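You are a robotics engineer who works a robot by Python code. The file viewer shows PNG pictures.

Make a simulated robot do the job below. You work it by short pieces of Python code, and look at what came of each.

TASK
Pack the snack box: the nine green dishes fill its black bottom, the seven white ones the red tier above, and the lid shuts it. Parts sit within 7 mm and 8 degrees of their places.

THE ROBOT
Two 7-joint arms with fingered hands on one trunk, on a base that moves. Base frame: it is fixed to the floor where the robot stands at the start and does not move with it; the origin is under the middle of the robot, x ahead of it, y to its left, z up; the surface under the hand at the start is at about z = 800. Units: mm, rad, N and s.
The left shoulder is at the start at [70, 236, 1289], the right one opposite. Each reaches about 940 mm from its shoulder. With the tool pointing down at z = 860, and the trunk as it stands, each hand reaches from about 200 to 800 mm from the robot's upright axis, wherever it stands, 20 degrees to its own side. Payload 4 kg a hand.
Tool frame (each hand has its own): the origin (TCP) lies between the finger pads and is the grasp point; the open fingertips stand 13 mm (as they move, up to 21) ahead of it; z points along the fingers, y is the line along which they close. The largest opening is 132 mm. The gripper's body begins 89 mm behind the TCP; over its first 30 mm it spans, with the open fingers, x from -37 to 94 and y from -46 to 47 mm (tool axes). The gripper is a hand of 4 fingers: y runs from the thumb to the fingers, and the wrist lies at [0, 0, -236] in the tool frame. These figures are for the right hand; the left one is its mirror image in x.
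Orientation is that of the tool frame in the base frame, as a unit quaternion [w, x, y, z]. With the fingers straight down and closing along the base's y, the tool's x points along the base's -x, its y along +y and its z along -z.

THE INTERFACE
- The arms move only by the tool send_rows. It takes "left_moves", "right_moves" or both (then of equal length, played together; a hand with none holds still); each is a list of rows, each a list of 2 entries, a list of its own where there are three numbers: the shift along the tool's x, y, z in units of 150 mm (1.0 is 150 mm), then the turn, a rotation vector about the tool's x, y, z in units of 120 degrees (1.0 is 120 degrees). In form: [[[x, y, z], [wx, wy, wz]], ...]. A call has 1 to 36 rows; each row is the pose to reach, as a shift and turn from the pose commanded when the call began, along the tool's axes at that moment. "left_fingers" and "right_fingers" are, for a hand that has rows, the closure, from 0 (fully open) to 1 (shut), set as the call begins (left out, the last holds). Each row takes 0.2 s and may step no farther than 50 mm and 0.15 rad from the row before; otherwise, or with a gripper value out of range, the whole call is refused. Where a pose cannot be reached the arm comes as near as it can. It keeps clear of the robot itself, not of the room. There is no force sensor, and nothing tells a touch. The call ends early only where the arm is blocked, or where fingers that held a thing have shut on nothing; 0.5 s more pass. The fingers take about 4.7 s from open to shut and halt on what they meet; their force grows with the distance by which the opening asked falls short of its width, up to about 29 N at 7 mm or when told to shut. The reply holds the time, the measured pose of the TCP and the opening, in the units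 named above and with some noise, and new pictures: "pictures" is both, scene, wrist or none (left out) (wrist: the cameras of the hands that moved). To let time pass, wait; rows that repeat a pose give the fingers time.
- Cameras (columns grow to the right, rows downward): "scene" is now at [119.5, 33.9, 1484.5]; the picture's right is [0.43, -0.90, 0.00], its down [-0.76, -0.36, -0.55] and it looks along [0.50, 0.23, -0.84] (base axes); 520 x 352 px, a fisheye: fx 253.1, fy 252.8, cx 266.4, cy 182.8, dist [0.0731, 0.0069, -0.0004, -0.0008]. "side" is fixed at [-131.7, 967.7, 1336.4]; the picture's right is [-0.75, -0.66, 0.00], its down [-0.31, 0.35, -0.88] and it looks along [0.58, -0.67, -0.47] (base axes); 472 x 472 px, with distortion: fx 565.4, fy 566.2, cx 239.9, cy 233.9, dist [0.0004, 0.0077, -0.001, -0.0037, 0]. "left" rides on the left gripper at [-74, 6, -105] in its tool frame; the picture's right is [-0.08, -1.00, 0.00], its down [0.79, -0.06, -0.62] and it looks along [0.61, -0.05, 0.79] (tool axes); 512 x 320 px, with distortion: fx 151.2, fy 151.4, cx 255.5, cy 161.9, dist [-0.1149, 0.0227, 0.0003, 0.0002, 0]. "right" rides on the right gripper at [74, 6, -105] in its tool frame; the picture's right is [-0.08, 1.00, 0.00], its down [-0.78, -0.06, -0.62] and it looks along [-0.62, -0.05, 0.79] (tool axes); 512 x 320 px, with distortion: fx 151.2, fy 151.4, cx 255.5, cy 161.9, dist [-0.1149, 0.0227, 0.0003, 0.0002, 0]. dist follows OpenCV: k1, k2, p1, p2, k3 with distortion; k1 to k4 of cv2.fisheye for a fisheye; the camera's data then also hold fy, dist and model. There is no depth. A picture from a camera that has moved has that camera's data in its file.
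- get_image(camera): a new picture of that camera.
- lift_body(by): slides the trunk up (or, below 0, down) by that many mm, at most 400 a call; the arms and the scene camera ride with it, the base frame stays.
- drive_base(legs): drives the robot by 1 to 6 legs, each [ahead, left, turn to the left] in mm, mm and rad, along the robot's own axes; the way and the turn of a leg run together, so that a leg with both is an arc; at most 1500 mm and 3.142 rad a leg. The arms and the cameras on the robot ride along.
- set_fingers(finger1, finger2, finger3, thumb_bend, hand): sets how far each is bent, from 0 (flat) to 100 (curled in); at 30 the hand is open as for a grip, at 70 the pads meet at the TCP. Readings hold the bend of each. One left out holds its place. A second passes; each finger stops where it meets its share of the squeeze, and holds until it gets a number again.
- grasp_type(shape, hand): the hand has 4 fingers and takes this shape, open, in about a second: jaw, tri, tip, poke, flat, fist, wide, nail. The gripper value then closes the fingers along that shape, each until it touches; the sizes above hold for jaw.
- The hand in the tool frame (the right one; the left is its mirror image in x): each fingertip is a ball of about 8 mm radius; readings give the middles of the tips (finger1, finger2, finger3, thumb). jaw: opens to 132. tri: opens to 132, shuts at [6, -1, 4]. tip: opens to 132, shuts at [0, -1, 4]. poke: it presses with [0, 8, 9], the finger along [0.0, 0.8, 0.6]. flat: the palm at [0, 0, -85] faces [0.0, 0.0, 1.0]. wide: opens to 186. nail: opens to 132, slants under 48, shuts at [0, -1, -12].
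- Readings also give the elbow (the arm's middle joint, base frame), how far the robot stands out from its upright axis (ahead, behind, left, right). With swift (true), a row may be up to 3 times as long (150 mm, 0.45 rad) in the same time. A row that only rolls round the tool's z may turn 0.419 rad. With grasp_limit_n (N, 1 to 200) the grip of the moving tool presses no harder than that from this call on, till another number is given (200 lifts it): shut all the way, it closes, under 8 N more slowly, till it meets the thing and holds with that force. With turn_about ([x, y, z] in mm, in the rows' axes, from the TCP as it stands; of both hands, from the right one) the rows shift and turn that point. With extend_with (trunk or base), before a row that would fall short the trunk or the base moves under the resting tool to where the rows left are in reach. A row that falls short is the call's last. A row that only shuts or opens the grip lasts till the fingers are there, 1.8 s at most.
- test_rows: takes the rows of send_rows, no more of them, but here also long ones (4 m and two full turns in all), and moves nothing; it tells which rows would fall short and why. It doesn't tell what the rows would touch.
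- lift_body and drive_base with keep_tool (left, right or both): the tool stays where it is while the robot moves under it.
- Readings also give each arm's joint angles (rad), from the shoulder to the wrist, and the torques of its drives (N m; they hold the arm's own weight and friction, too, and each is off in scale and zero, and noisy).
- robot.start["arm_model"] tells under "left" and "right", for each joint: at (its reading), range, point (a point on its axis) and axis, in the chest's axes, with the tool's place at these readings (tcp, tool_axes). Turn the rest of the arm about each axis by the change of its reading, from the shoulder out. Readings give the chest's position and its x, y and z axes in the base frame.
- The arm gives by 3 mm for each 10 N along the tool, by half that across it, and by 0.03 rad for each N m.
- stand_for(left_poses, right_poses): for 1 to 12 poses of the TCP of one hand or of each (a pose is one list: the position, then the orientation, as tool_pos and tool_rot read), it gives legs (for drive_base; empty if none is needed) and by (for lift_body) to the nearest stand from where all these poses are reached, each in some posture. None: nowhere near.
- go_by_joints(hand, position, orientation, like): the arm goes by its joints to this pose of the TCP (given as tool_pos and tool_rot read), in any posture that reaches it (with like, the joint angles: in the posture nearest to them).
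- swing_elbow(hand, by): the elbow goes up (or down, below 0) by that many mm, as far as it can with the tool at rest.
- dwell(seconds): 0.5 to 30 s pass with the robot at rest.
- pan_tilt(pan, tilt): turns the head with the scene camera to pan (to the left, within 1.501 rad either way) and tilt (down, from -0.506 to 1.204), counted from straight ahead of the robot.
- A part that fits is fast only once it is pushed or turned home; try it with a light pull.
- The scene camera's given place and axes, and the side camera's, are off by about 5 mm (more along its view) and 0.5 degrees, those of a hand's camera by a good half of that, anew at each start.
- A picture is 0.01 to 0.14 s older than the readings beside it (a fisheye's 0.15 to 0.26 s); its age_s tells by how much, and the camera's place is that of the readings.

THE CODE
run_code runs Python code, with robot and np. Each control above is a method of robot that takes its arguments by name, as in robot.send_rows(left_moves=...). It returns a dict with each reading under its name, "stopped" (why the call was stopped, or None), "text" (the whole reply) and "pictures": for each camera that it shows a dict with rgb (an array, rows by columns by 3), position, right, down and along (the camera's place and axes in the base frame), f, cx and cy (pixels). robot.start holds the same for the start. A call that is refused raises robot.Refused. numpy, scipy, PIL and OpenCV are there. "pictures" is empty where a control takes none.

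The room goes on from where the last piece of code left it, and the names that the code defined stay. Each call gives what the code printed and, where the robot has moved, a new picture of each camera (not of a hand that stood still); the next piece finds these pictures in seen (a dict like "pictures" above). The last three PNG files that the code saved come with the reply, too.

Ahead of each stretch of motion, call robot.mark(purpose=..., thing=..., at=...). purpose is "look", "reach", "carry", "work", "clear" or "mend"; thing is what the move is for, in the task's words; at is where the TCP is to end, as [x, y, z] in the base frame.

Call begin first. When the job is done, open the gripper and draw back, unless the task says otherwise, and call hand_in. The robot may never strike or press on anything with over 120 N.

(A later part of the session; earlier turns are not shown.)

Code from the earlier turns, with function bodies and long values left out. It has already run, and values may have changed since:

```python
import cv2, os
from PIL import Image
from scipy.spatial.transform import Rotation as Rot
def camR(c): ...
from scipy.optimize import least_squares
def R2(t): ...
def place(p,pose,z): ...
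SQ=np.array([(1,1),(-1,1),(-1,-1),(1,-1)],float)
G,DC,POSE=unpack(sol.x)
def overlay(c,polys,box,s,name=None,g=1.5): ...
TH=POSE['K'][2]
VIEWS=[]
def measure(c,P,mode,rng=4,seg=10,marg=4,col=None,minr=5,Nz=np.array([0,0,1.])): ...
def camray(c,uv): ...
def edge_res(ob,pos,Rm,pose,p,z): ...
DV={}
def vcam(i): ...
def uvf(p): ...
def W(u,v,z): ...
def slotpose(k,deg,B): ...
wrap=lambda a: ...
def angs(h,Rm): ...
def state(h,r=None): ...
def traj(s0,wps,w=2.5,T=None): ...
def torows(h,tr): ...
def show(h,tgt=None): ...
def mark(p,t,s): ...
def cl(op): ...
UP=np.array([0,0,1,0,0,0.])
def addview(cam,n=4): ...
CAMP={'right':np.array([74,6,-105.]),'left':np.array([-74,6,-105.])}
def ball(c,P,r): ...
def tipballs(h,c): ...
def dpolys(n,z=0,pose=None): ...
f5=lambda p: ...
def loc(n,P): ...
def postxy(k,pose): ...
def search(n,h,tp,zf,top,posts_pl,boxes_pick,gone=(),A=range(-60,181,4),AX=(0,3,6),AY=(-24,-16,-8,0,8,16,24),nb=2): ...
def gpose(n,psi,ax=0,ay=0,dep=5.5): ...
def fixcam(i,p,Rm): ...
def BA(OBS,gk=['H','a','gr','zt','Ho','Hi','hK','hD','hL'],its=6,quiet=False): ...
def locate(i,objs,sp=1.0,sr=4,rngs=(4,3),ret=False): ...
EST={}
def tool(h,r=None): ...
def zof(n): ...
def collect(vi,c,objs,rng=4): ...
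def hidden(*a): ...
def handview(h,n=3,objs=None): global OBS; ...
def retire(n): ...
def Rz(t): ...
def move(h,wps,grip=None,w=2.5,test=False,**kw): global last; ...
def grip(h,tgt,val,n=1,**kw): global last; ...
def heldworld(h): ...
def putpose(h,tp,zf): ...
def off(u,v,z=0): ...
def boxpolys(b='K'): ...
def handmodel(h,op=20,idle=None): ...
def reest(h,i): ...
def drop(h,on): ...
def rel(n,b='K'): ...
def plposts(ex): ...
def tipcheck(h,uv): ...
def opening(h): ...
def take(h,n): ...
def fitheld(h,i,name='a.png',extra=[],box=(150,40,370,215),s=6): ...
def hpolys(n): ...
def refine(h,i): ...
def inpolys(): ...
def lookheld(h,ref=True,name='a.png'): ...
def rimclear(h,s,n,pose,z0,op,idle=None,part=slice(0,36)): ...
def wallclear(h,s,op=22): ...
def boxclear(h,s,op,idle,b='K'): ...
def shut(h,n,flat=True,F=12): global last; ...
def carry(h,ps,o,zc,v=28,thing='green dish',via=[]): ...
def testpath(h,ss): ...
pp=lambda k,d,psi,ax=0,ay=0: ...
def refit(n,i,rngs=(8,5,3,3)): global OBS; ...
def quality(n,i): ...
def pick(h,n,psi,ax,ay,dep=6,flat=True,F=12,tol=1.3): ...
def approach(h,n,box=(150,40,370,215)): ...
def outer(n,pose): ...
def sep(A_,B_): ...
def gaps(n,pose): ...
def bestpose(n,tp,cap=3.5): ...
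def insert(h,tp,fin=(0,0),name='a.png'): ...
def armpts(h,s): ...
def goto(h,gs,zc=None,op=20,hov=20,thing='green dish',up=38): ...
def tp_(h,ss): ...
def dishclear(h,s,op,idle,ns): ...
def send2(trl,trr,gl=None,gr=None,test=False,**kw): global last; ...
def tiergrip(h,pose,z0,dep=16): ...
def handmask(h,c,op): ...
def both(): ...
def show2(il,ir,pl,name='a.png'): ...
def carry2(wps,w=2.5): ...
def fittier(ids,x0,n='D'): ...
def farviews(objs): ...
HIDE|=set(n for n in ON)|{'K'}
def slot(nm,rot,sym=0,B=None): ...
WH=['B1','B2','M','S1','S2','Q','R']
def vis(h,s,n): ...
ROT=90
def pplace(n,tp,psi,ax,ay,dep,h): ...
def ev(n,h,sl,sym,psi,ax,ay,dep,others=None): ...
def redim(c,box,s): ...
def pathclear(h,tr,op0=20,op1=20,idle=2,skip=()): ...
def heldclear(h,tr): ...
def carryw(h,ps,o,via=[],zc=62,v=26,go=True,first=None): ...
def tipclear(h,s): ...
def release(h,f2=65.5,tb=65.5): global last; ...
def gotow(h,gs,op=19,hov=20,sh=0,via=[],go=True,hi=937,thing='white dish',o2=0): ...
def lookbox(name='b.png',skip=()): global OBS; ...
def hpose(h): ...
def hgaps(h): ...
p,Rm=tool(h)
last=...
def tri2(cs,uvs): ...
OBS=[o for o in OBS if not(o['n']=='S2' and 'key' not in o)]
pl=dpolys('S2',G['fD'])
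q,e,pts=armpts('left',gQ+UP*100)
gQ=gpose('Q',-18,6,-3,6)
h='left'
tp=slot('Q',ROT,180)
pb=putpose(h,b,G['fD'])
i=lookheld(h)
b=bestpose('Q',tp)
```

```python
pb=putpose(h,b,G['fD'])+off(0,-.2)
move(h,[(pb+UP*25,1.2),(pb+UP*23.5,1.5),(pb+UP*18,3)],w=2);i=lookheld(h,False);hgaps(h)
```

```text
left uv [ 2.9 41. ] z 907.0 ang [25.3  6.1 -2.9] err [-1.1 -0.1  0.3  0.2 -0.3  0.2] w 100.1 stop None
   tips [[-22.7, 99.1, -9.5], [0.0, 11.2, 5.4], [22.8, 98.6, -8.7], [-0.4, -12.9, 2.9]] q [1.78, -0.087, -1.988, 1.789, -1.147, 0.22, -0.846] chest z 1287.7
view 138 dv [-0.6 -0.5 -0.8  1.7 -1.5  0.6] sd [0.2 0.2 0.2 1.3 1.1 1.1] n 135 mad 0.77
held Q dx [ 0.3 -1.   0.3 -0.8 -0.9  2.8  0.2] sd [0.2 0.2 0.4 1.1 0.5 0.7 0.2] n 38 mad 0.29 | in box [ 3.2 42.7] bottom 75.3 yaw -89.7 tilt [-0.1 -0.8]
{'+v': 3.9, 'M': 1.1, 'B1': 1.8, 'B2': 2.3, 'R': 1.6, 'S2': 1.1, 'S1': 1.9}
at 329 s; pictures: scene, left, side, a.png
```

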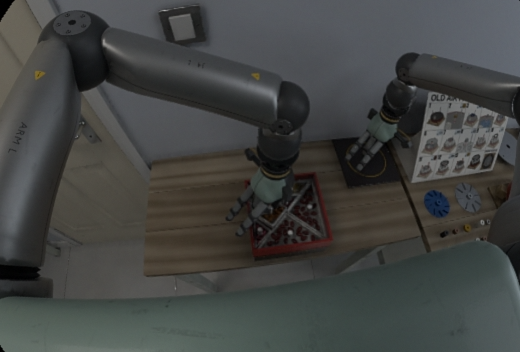

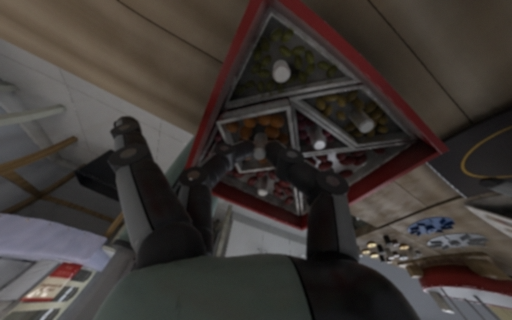

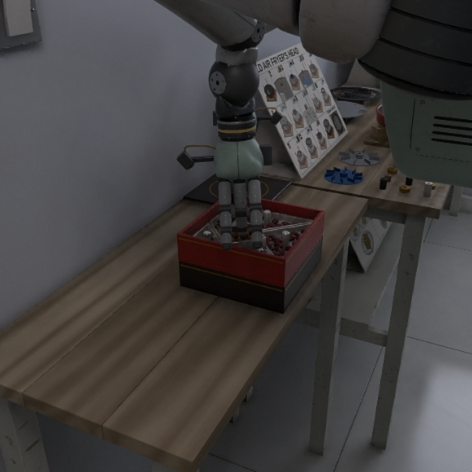

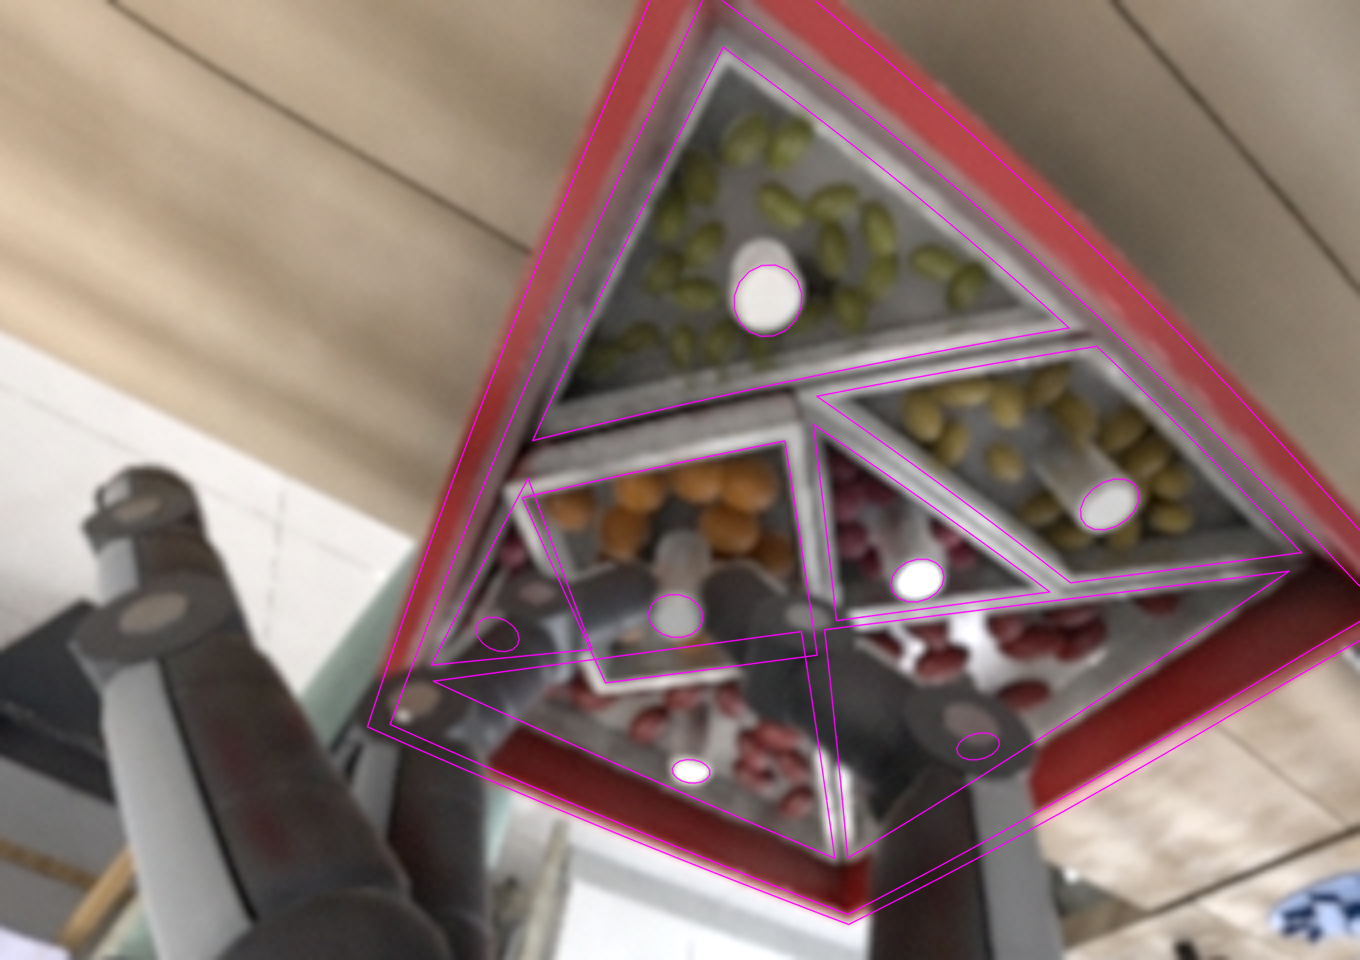

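```python
pb=putpose(h,b,G['fD']);ps=putpose(h,tp,G['fD'])+off(.9,-.5)
print(boxclear(h,ps,9,6,'D'),boxclear(h,ps,18,6,'D'),dishclear(h,ps,18,6,['S1','S2','M','R','B1']))
move(h,[(pb+UP*3,6),(ps+UP*1.5,2),(ps+UP*-.6,2)],w=2);i=lookheld(h,False);hgaps(h)
```

```text
[11.2 49.  16.3] [ 7.5 53.  16.3] 9.0
left uv [ 0.2 41.5] z 888.1 ang [25.3  6.  -3. ] err [-1.1 -2.1  0.2  0.3 -0.1 -0.1] w 100.0 stop None
   tips [[-22.7, 99.1, -9.5], [0.0, 11.2, 5.4], [22.8, 98.6, -8.7], [-0.4, -12.9, 2.9]] q [1.747, -0.096, -2.016, 1.777, -1.131, 0.188, -0.852] chest z 1287.7
view 139 dv [-0.  -0.7 -1.3  0.6 -0.7 -0.5] sd [0.2 0.2 0.2 1.2 1.1 1. ] n 143 mad 0.62
held Q dx [ 0.  -0.7  0.1 -0.6 -0.9  3.5  0.2] sd [0.2 0.2 0.4 1.  0.5 0.6 0.2] n 39 mad 0.3 | in box [ 1.  43.7] bottom 57.6 yaw -90.3 tilt [-0.  -0.4]
{'+v': 2.8, 'M': 1.7, 'B1': 0.7, 'B2': 1.2, 'R': 3.6, 'S2': -1.0, 'S1': 4.2}
at 331 s; pictures: scene, left, side, a.png
```

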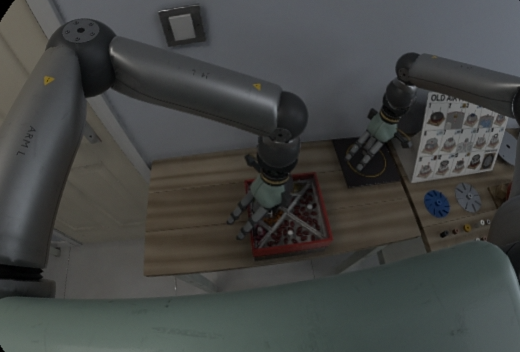

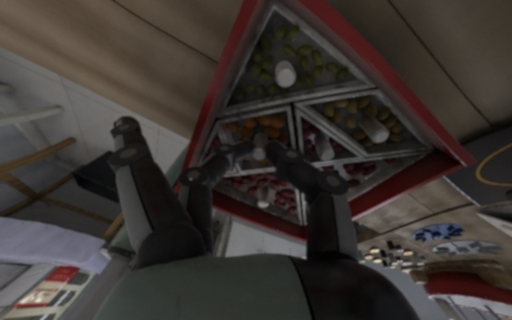

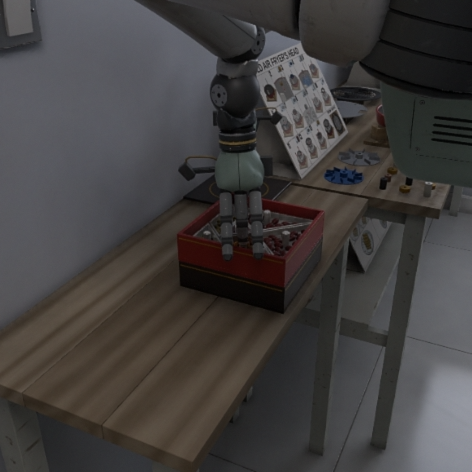

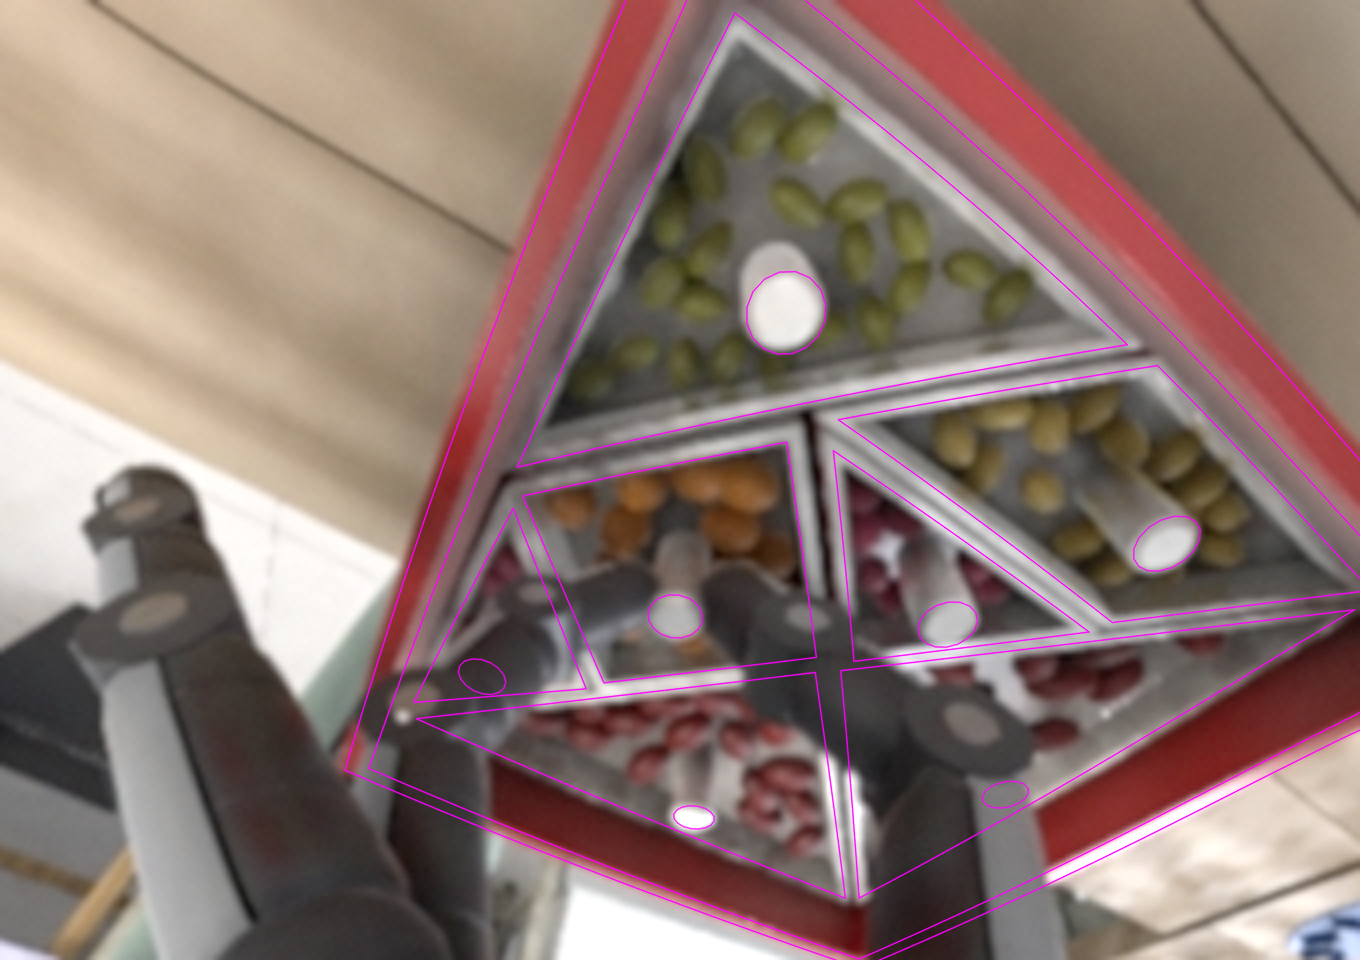

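```python
release(h);retire('S2');POSE['S2']=POSE['S2']+np.r_[R2(TH)@[-.7,.7],np.radians(1.5)]
s0=state(h);pk=np.r_[W(30,220,0)[:2],965,25,3,0];mark('clear','white dish',pk)
w1=s0+(pk-s0)*.1;w1[2]=940;wps=[(s0+UP*14,7),(s0+UP*32,14),(w1,20),(pk,30)];pathclear(h,traj(s0,wps),18,18,6);move(h,wps)
HIDE.add('L');i=handview(h,objs=WH+['D']);lookbox(skip=('L',))
NOM={'M':('M',0),'B1':('Ba',0),'B2':('Bb',0),'R':('R',0),'S2':('Sk',0),'S1':('Sc',0),'Q':('Q',180)}
for n,(s_,sy) in NOM.items():
    d=POSE[n]-slot(s_,ROT,sy);print(n,np.linalg.norm(d[:2]).round(1),round(wrap(np.degrees(d[2])),1))
Image.fromarray(overlay(vcam(i),inpolys(),(300,20,512,200),6,g=2.2)).save('a.png')
```

```text
left uv [ 1.8 42.1] z 888.6 ang [25.3  6.  -3. ] err None w 110.3 stop None
   tips [[-23.4, 103.1, -13.0], [0.1, 16.0, 5.1], [23.2, 103.5, -12.4], [-0.4, -18.2, 4.1]] q [1.745, -0.096, -2.018, 1.775, -1.129, 0.187, -0.853] chest z 1287.7
[0.0, 65.0, 0.0, 65.0] 18.200000000000003
left 13 box [9.0, 10.8, 15.6, 22.2, 27.1, 29.3, 35.6, 36.5, 50.0, 71.6, 95.0, 110.6, 116.2] 
  dish [2.2, 2.3, 5.1, 11.2, 21.3, 32.1, 45.7, 59.2, 72.8, 92.8, 99.0, 99.0, 99.0] wall 161
left uv [ 30.9 219.6] z 963.4 ang [24.9  3.1  0.3] err [ 1.  -0.1 -1.6 -0.1  0.1  0.3] w 110.2 stop None
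   tips [[-23.4, 103.1, -13.0], [0.1, 16.0, 5.1], [23.2, 103.5, -12.4], [-0.4, -18.2, 4.1]] q [1.96, 0.454, -2.051, 2.199, -1.175, 0.134, -1.028] chest z 1289.5
view 140 dv [-0.6 -0.4  0.   0.1  0.4 -1.1] sd [0.4 0.4 0.5 1.2 1.2 1.2] n 112 mad 0.56
view 141 dv [ 0.1  0.5 -1.6  0.6  0.1 -0.3] sd [0.9 0.9 0.8 1.3 1.3 1.4] n 200 mad 0.8
view 142 dv [ 0.   0.1 -0.1 -0.1 -0.3  0.5] sd [0.3 0.3 0.3 0.3 0.3 0.8] n 161 mad 0.56
{'M': ('[60.4 59.1]', '0.2'), 'B1': ('[-59.8   1. ]', '-179.8'), 'B2': ('[  0.6 -60. ]', '-90.3'), 'R': ('[ 68.4 -23.2]', '89.7'), 'S2': ('[-42.3  72.8]', '87.5'), 'S1': ('[31.5 -4.4]', '0.2'), 'Q': ('[-0.1 41.9]', '-90.0')} [-0.2 -1.8] -0.52 floor 57.3
M 0.9 0.2
B1 1.0 0.2
B2 0.6 -0.3
R 1.1 -0.3
S2 3.4 -2.5
S1 4.7 0.2
Q 3.1 0.0
at 335 s; pictures: scene, left, side, b.png, a.png
```

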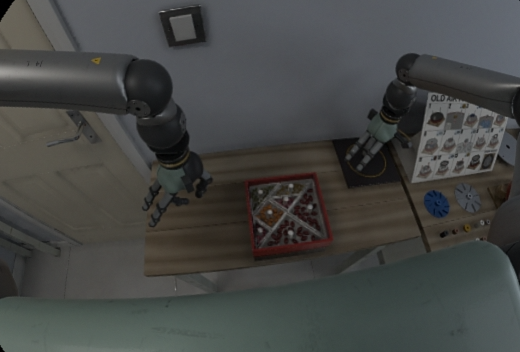

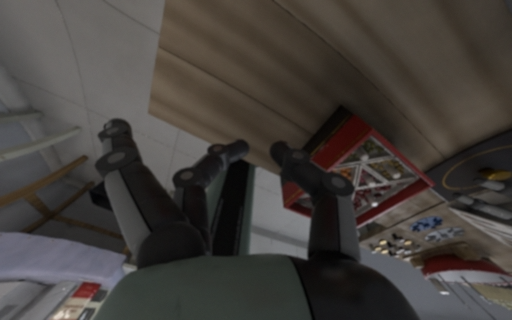

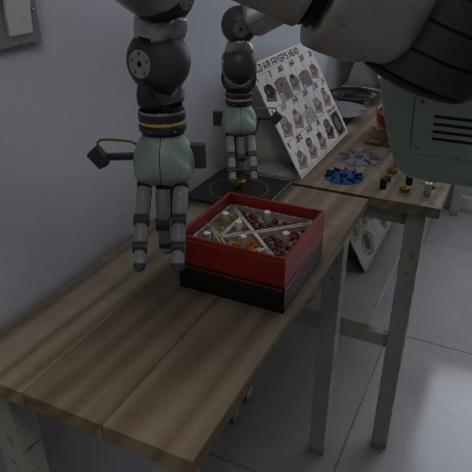

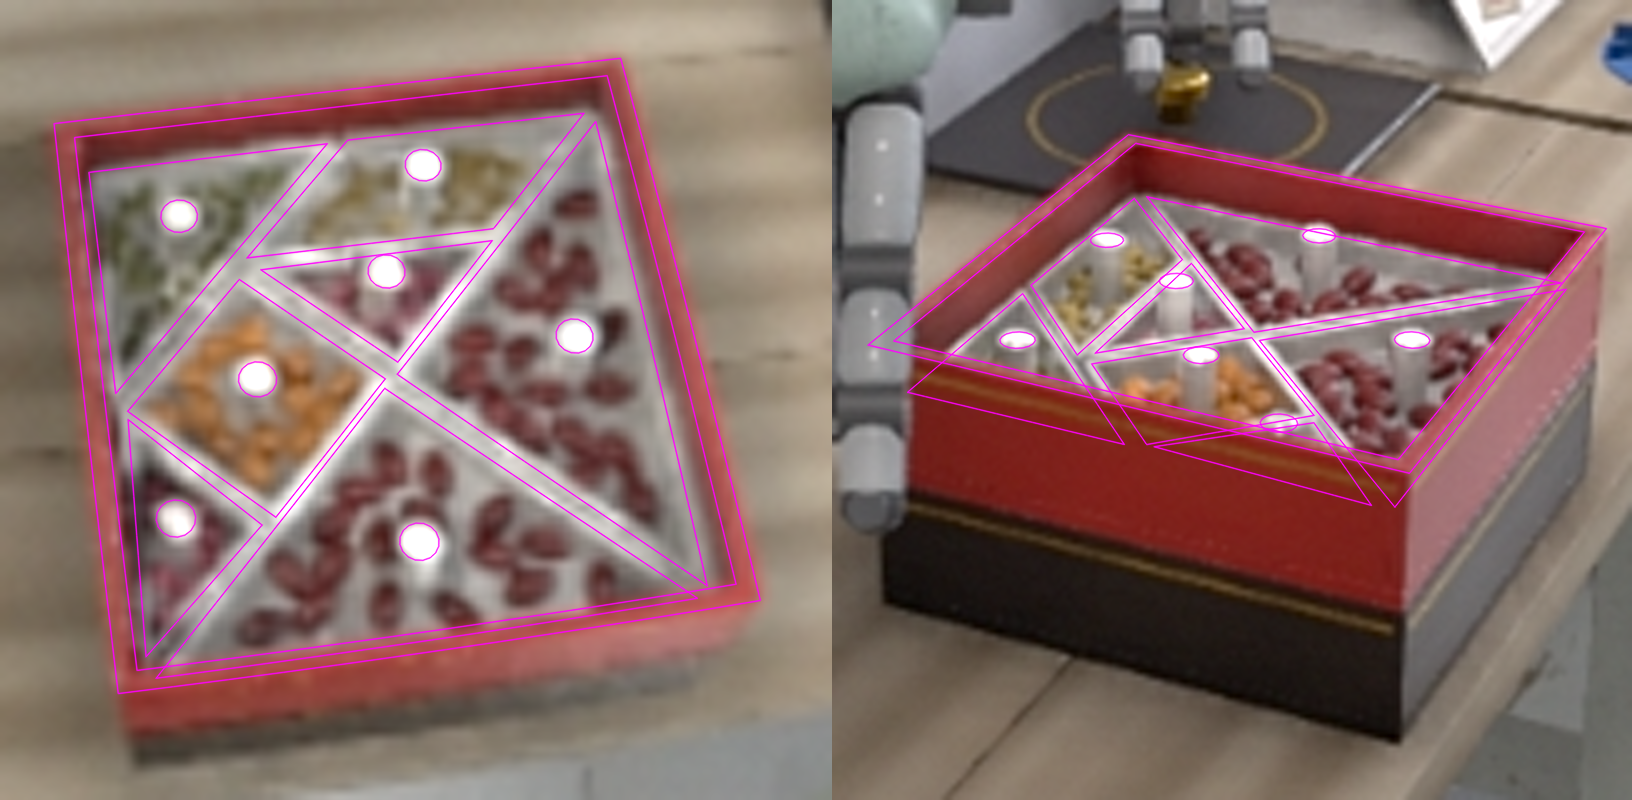

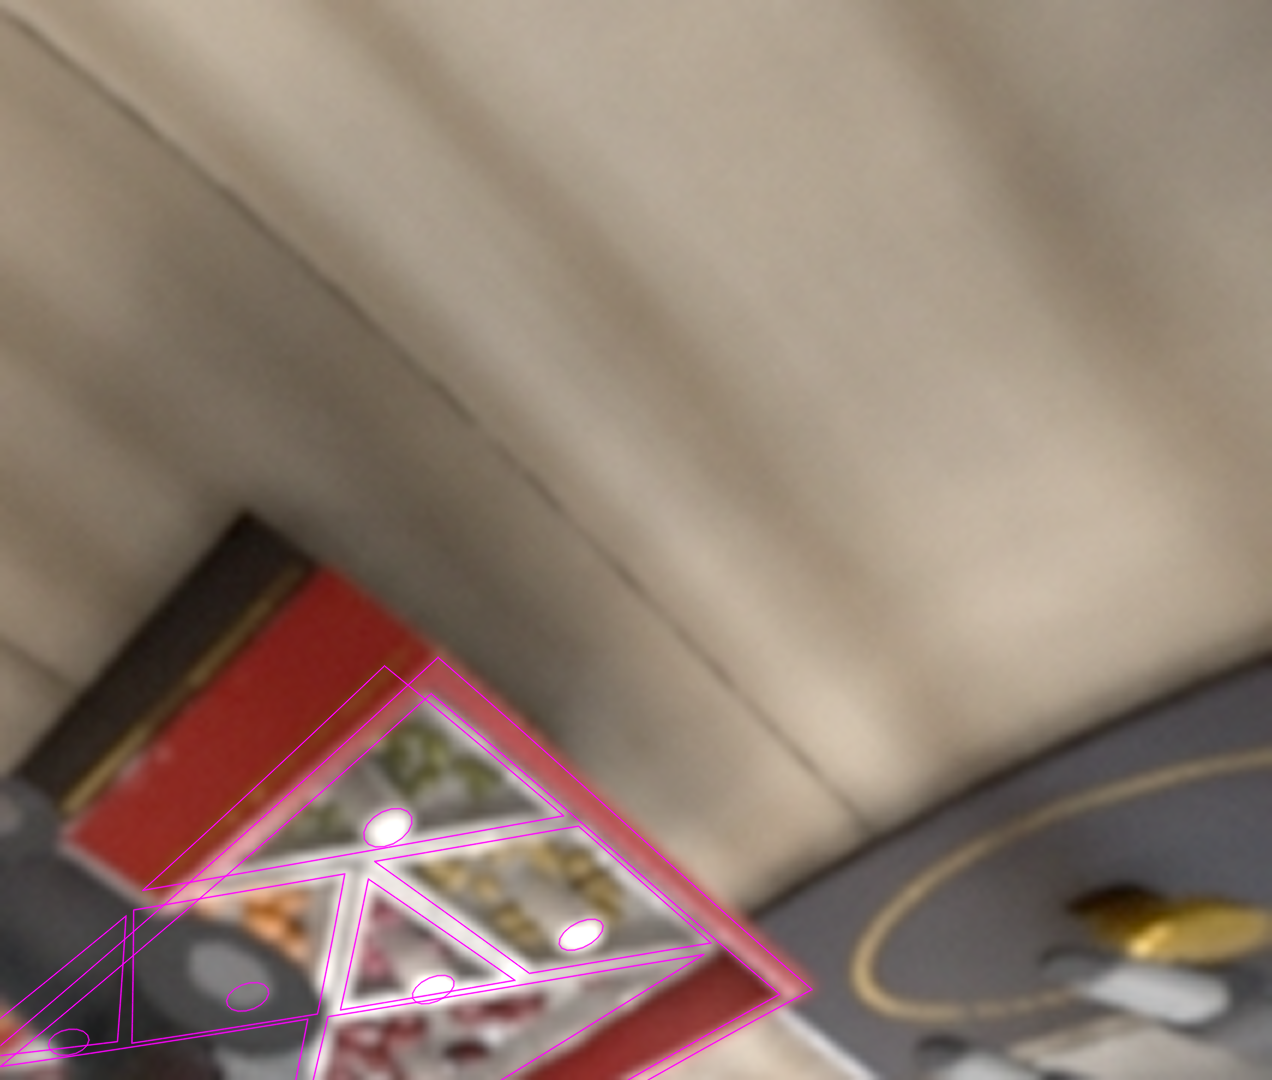

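```python
C48=np.c_[np.cos(np.arange(48)*np.pi/24),np.sin(np.arange(48)*np.pi/24)]
def fitlid(ids,x0,pr=[3,3,2,1.5,1.5,1.5,.05],rgs=(4,3,2),ring=True):
    x=np.array(x0,float)
    def pose(x): return x[:3],cv2.Rodrigues(np.r_[R2(TH)@np.radians(x[4:6]),0])[0]@Rz(TH+np.radians(x[3]))
    for rg in rgs:
        Pw,Rw=pose(x);obs=[]
        for i in ids:
            c=vcam(i)
            if 'hmask' in c: c['mask']=c['hmask']
            for k in(0,1)[:1+ring]:
                pl=SQ*96.1 if k==0 else C48*x[6];P=Pw+np.c_[pl,np.zeros(len(pl))]@Rw.T
                ms=measure(c,P,0,rg,seg=12,minr=1.5) if k==0 else measure(c,P,'ridge',rg,seg=20,marg=0,col='red',minr=2)
                ms=[m for m in ms if m[2]<3.6 and(k or (c['position']-P[m[0]])@np.cross(P[(m[0]+1)%4]-P[m[0]],[0,0,1])<0)]
                if ms: obs.append((c,k,dict(e=np.array([m[0] for m in ms]),d=camray(c,[m[1] for m in ms]),mpp=np.array([m[2] for m in ms]))))
        def f(x):
            Pw,Rw=pose(x);r=np.concatenate([edge_res(o,(c['position']-Pw)@Rw,camR(c)@Rw,np.zeros(3),SQ*96.1 if k==0 else C48*x[6],0)/np.hypot(.25*o['mpp'],.2) for c,k,o in obs])
            return np.r_[np.sign(r)*1.5*np.sqrt(np.log1p((r/1.5)**2))*.7,(x-x0)/pr]
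        so=least_squares(f,x);x=so.x
    sd=np.sqrt(np.diag(np.linalg.inv(so.jac.T@so.jac)));Pw,Rw=pose(x);B=POSE['D']
    print('L rel',((x[:2]-B[:2])@R2(B[2])).round(1),'top',round(x[2]-G['zt'],1),'yaw',round(x[3]-np.degrees(B[2]-TH),2),'tilt about u,v',x[4:6].round(2),'r',x[6].round(2),'sd',sd.round(2),'n',[(k,len(o['e'])) for c,k,o in obs],np.median(abs(so.fun)).round(2))
    return x,[Pw+np.c_[pl,np.full(len(pl),z)]@Rw.T for pl,z in((SQ*96.1,0),(C48*x[6],0),(C48*13,21))],(Pw,Rw)
HIDE.discard('L');h='right';i=handview(h,objs=['L','D'])
xL,pl,_=fitlid([i],np.r_[POSE['L'][:2],G['zt']+G['hL'],np.degrees(POSE['L'][2]-TH),62],pr=[3,3,.5,1.5,.2,.2,8],rgs=(8,5,3,2))
p,Rm=tool(h);print(uvf(xL),uvf(POSE['L']),(np.r_[xL[:2],G['zt']+25.3]-p)@Rm)
overlay(vcam(i),pl,(130,0,410,220),5,'a.png',2.2);
```

```text
view 143 dv [ 0.1 -0.  -0.6 -0.2  0.4 -0.4] sd [0.4 0.3 0.3 1.3 1.4 1.3] n 25 mad 0.25
Traceback (most recent call last):
  File "code132", line 23, in <module>
    xL,pl,_=fitlid([i],np.r_[POSE['L'][:2],G['zt']+G['hL'],np.degrees(POSE['L'][2]-TH),62],pr=[3,3,.5,1.5,.2,.2,8],rgs=(8,5,3,2))
            ~~~~~~^^^^^^^^^^^^^^^^^^^^^^^^^^^^^^^^^^^^^^^^^^^^^^^^^^^^^^^^^^^^^^^^^^^^^^^^^^^^^^^^^^^^^^^^^^^^^^^^^^^^^^^^^^^^^^^
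  File "code132", line 6, in fitlid
    Pw,Rw=pose(x);obs=[]
          ~~~~^^^
  File "code132", line 4, in pose
    def pose(x): return x[:3],cv2.Rodrigues(np.r_[R2(TH)@np.radians(x[4:6]),0])[0]@Rz(TH+np.radians(x[3]))
                                                  ~~~~~~^~~~~~~~~~~~~~~~~~~
ValueError: matmul: Input operand 1 has a mismatch in its core dimension 0, with gufunc signature (n?,k),(k,m?)->(n?,m?) (size 1 is different from 2)
at 335 s; pictures: none, as the robot has not moved
```

```python
xL,pl,_=fitlid([i],np.r_[POSE['L'][:2],G['zt']+G['hL'],np.degrees(POSE['L'][2]-TH),0,0,62],pr=[3,3,.5,1.5,.2,.2,8],rgs=(8,5,3,2))
p,Rm=tool(h);print(uvf(xL),uvf(POSE['L']),(np.r_[xL[:2],G['zt']+25.3]-p)@Rm)
overlay(vcam(i),pl,(130,0,410,220),5,'a.png',2.2);
```

```text
L rel [ 177.3 -309.8] top 8.7 yaw -0.0 tilt about u,v [-0.14  0.1 ] r 69.16 sd [0.13 0.12 0.17 0.11 0.14 0.12 0.12] n [(0, 40), (1, 38)] 0.23
[ 174.27332219 -313.2010765 ] [ 173.98867111 -313.55380211] [-0.37898712  1.80947554 35.33804159]
at 335 s; pictures: a.png
```

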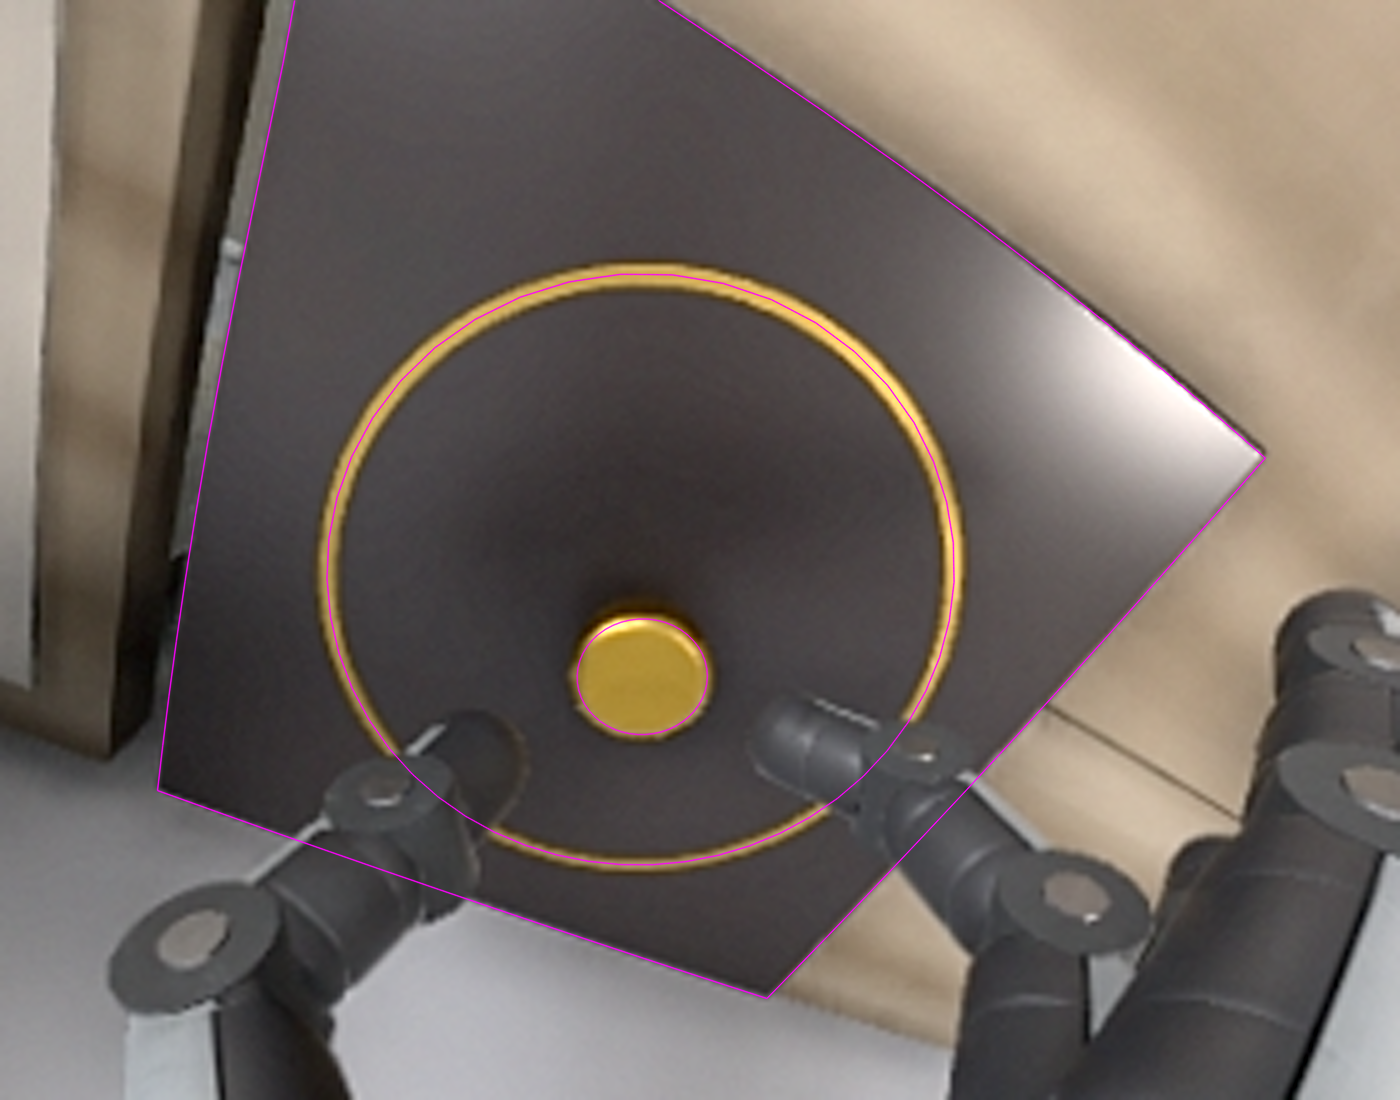

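```python
RL=xL[6];gL=np.r_[xL[:2],G['zt']+25.2,30,2,0];mark('reach','lid',gL)
move(h,[(gL+UP*16,9),(gL,7)],w=2);i=handview(h,objs=['L','D'])
xL,pl,_=fitlid([i],xL,pr=[3,3,.5,1.5,.2,.2,.05]);p,Rm=tool(h);print((np.r_[xL[:2],xL[2]+16.5]-p)@Rm)
overlay(vcam(i),pl,(130,0,410,220),5,'a.png',2.2);
```

```text
right uv [ 175.7 -312.2] z 825.7 ang [30.1  1.7  0.1] err [ 1.1  1.3 -1.3  0.1 -0.3  0.1] w 38.3 stop None
   tips [[22.3, 101.1, -12.5], [0.1, 26.8, 4.6], [-23.3, 101.9, -11.9], [-0.1, -29.2, 3.7]] q [1.602, 0.906, -2.119, 1.4, -1.054, 0.133, -0.007] chest z 1289.5
view 144 dv [ 0.4 -0.6 -0.4  0.2  0.3  0. ] sd [0.3 0.3 0.2 1.4 1.3 1.4] n 27 mad 0.36
L rel [ 177.2 -309.4] top 9.0 yaw -0.16 tilt about u,v [-0.4  0.2] r 69.16 sd [0.13 0.12 0.16 0.15 0.14 0.13 0.05] n [(0, 37), (1, 37)] 0.4
[0.2221702  0.49937261 3.48687648]
at 337 s; pictures: scene, right, side, a.png
```

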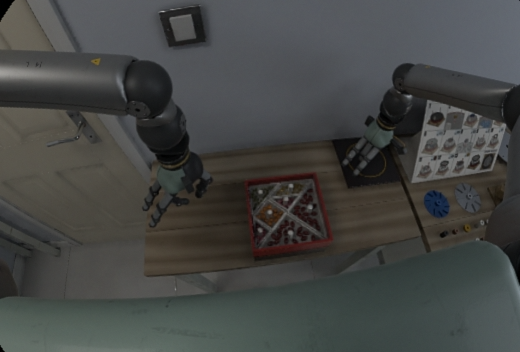

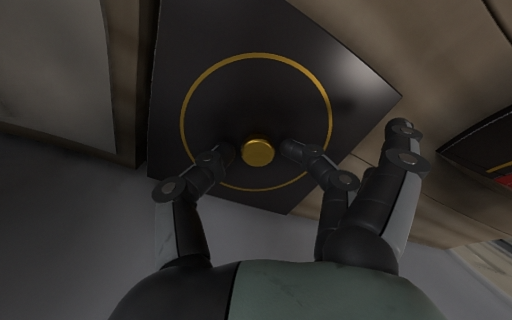

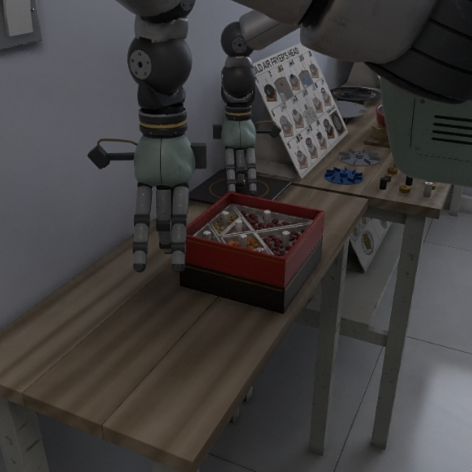

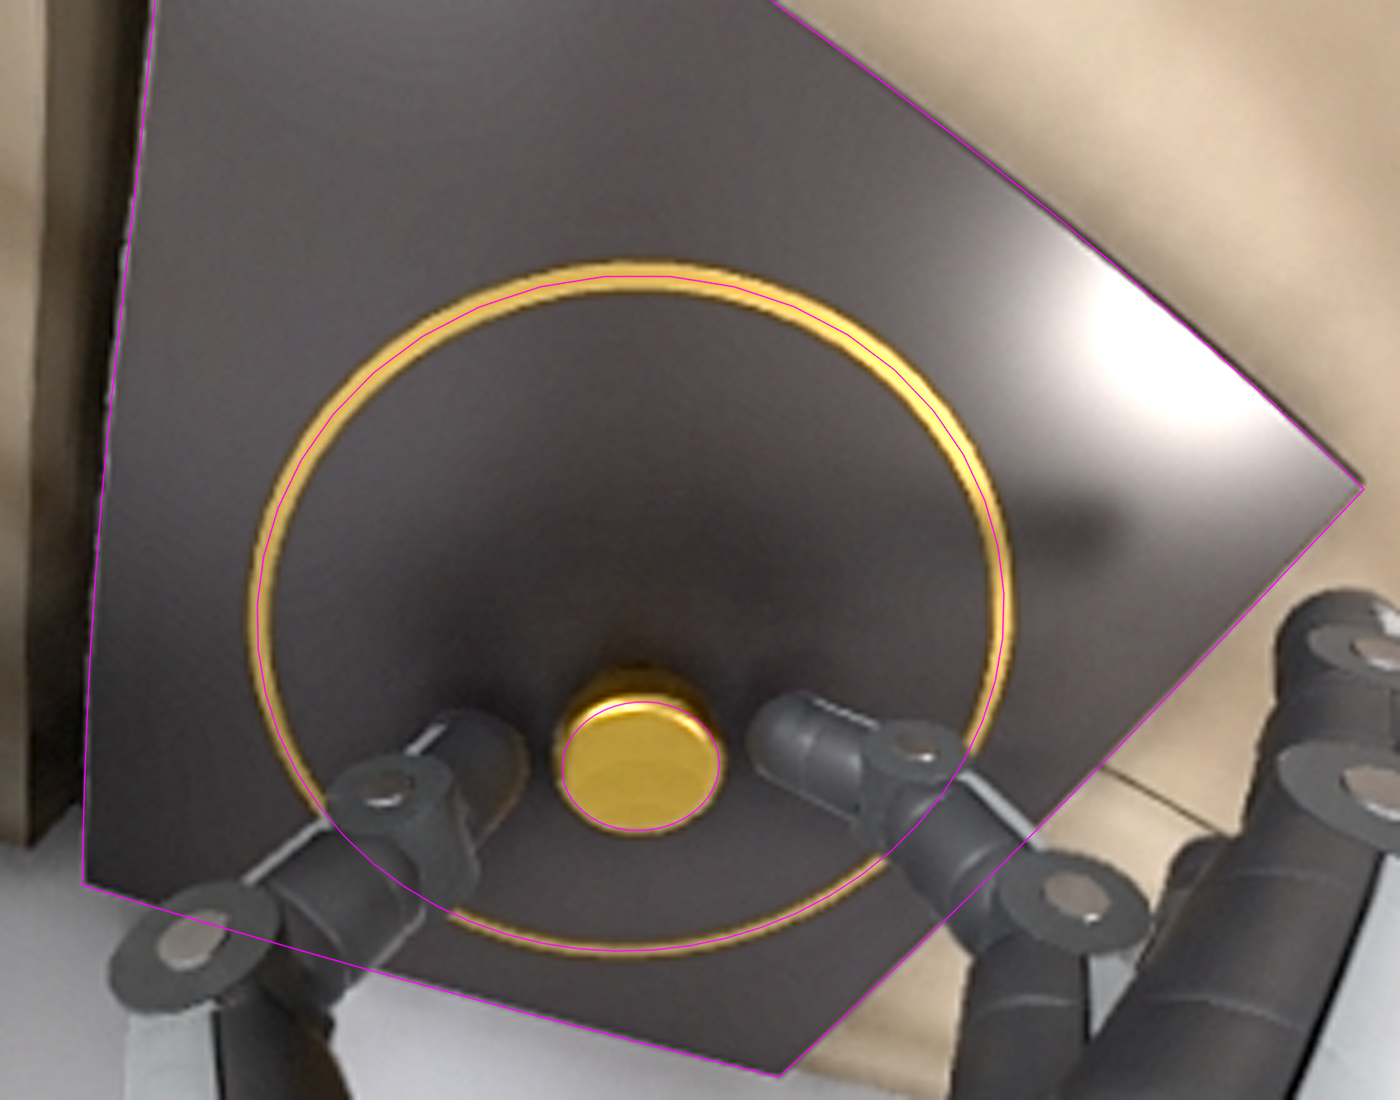

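```python
p,Rm=tool(h);_,_,(Pw,Rw)=fitlid([i],xL);LH=((Pw-p)@Rm,Rm.T@Rw);e=EST[h];retire('L');HIDE.add('L')
grip(h,None,1,n=1,grasp_limit_n=20);EST[h]=e;print(opening(h),last['right_bend']);assert 18<opening(h)<28
s0=state(h);top=zof('D')+G['hD'];pL=np.r_[POSE['D'][:2],top+6+15,s0[3:]];mark('carry','lid',pL)
move(h,[(s0+UP*10,5),(s0+off(-15,12,55),16),(s0+off(-65,95,122),22)])
def lidview(h='right',far=False,name='a.png',objs=['D']):
    global LH,OBS
    EST.pop(h,None);i=addview(h,3);v=VIEWS[i];p,Rm=tool(h);v['position']=.5*(v['position']+p+Rm@CAMP[h]);EST[h]=(v['position']-Rm@CAMP[h],Rm);p=EST[h][0]
    v['mask']=v['hmask']=handmask(h,vcam(i),last[h+'_grip_width'])
    Pw=p+Rm@LH[0];Rw=Rm@LH[1];y=np.arctan2(Rw[1,0],Rw[0,0]);t=np.degrees(Rot.from_matrix(Rw@Rz(-y)).as_rotvec()[:2]@R2(TH))
    x,pl,(Pw,Rw)=fitlid([i],np.r_[Pw,np.degrees(y-TH),t,RL],pr=[3,3,2,3,3,3,.05],rgs=(6,4,3,2));LH=((Pw-p)@Rm,Rm.T@Rw);print('in hand',LH[0].round(1))
    overlay(vcam(i),pl+boxpolys('D'),(110,0,512,240),4,name,2.2);return i,x
i,x=lidview()
```

```text
L rel [ 177.2 -309.2] top 9.4 yaw -0.18 tilt about u,v [-0.76  0.3 ] r 69.16 sd [0.14 0.14 0.16 0.14 0.19 0.18 0.05] n [(0, 37), (1, 37)] 0.37
right uv [ 175.6 -312.3] z 825.3 ang [30.1  1.7  0.1] err None w 23.8 stop None
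   tips [[23.4, 95.0, -6.1], [0.2, 18.7, 3.9], [-22.8, 92.3, -4.5], [-0.2, -19.4, 3.7]] q [1.602, 0.906, -2.119, 1.4, -1.054, 0.131, -0.005] chest z 1289.5
22.099999999999994 [10.0, 64.0, 11.0, 63.0]
right uv [ 110.9 -217. ] z 949.0 ang [30.1  1.7  0.1] err [1.2 1.  1.2 0.  0.  0. ] w 23.9 stop None
   tips [[23.2, 77.5, 2.4], [-0.6, 18.7, 5.2], [-22.9, 77.0, 4.2], [-0.5, -19.5, 3.0]] q [1.899, 0.983, -2.077, 1.929, -1.281, 0.112, 0.391] chest z 1289.4
L rel [ 112.5 -214.2] top 132.0 yaw 0.36 tilt about u,v [-0.29 -0.24] r 69.19 sd [0.13 0.13 0.16 0.11 0.16 0.16 0.05] n [(0, 36), (1, 37)] 0.3
in hand [ 0.   0.2 19.8]
at 341 s; pictures: scene, right, side, a.png
```

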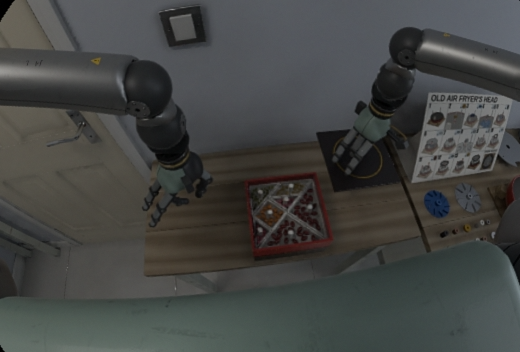

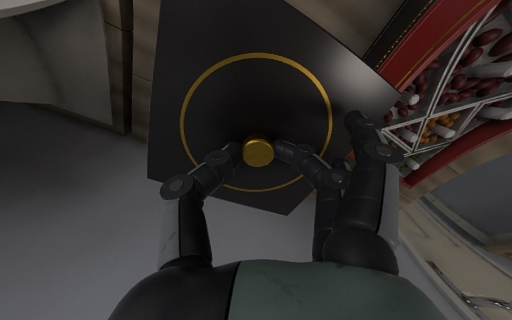

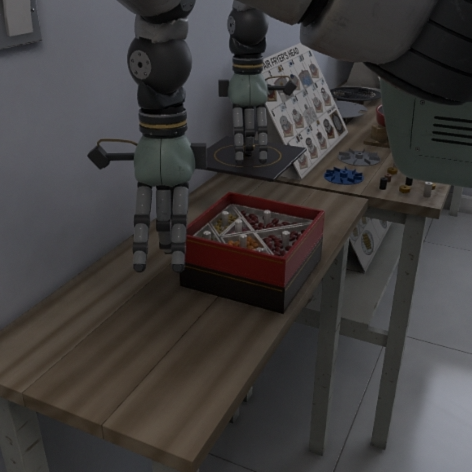

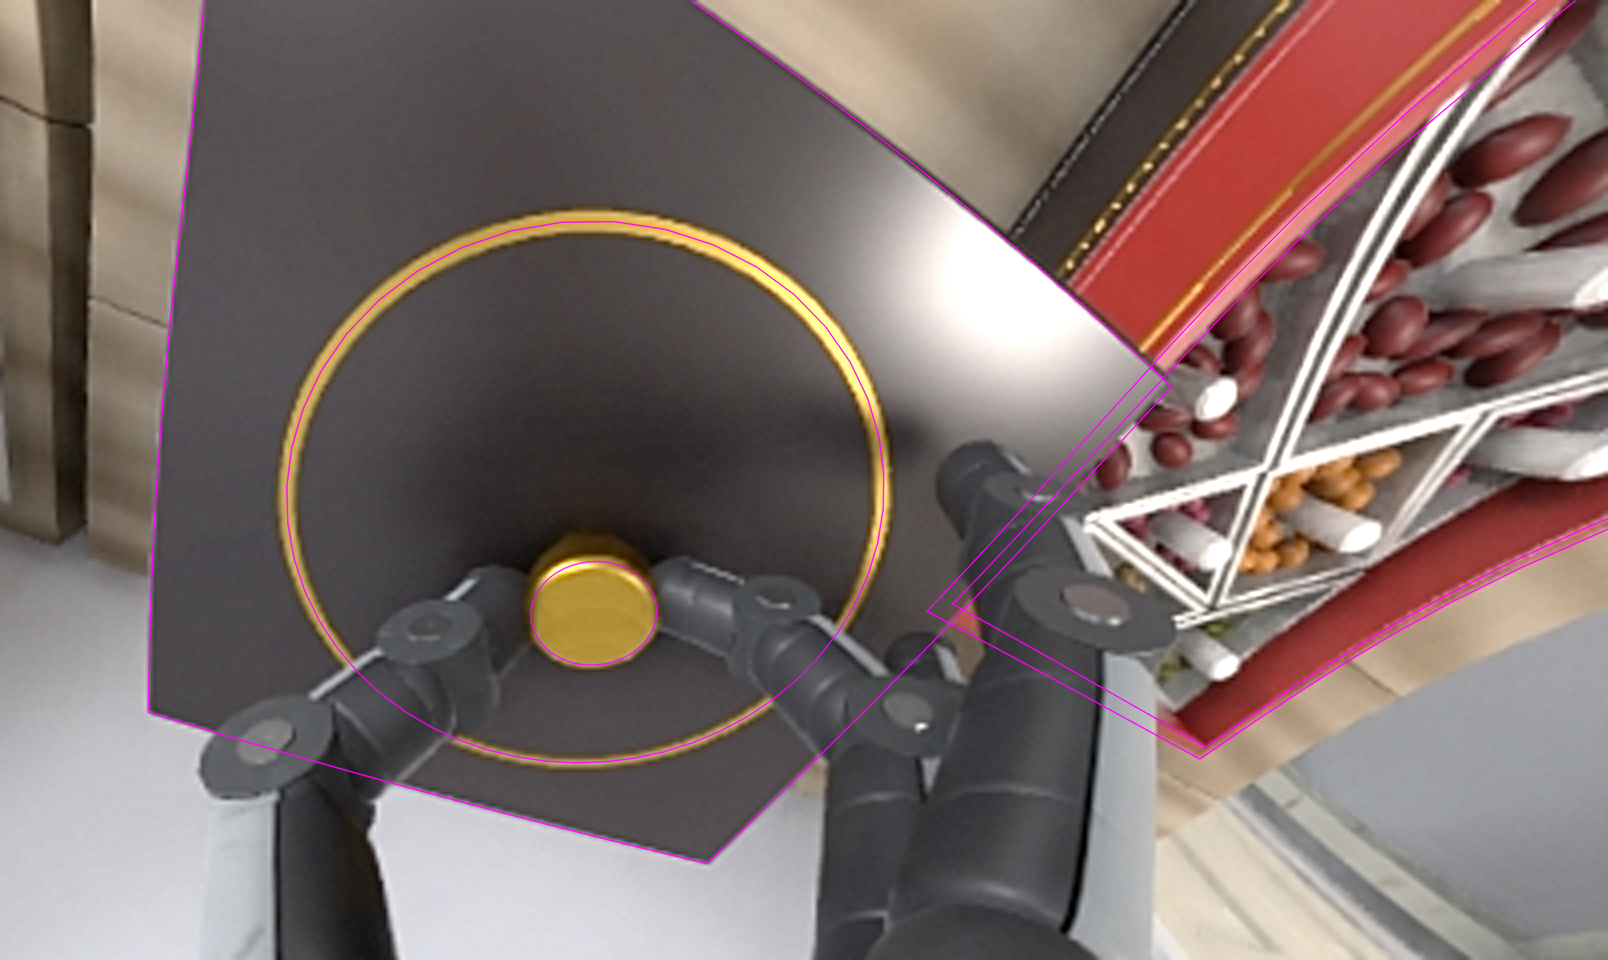

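```python
s0=state(h);B=POSE['D'];tg=s0+np.r_[B[:2]-x[:2],G['zt']+115-x[2],np.degrees(B[2]-TH)-x[3],0,0]
w=tg+off(6,-12);w[2]=s0[2]
move(h,[(w,26),(tg,8)]);i,x=lidview()
def lidfar(x,name='b.png'):
    k=addview('side',6);DV[k]=DV[142].copy();j=addview('scene',6);DV[j]=np.zeros(6);l=addview('left',4);DV[l]=np.zeros(6)
    VIEWS[l]['hmask']=VIEWS[140]['hmask']
    y,pl,_=fitlid([k],x,pr=[2,2,.7,.4,.3,.3,.05],rgs=(4,3,3))
    dp=[place(SQ*96.1,POSE['D'],G['zt']+z) for z in(100.2,)]
    Image.fromarray(np.vstack([overlay(vcam(k),q,(170,175,335,275),8,g=2.2) for q in([],pl+dp)])).save(name);return k,j,l,y
k,j,l,y=lidfar(x)
```

```text
right uv [ 2.9 -0.6] z 932.6 ang [29.4  2.   0.2] err [ 2.5  2.   1.  -0.3  0.3  0.1] w 23.9 stop None
   tips [[23.2, 77.5, 2.4], [-0.6, 18.7, 5.2], [-22.9, 77.0, 4.2], [-0.5, -19.5, 3.0]] q [1.777, 0.51, -1.934, 2.262, -1.222, -0.017, 1.201] chest z 1286.9
L rel [2.2 1.2] top 116.7 yaw 0.04 tilt about u,v [-0.26  0.03] r 69.18 sd [0.13 0.14 0.14 0.12 0.17 0.13 0.05] n [(0, 36), (1, 37)] 0.32
in hand [ 0.4  0.3 20.1]
L rel [ 2.5 -1.4] top 116.3 yaw 0.07 tilt about u,v [0.25 0.  ] r 69.16 sd [0.73 0.87 0.53 0.3  0.18 0.13 0.05] n [(0, 14), (1, 37)] 0.36
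at 345 s; pictures: scene, right, side, a.png, b.png
```

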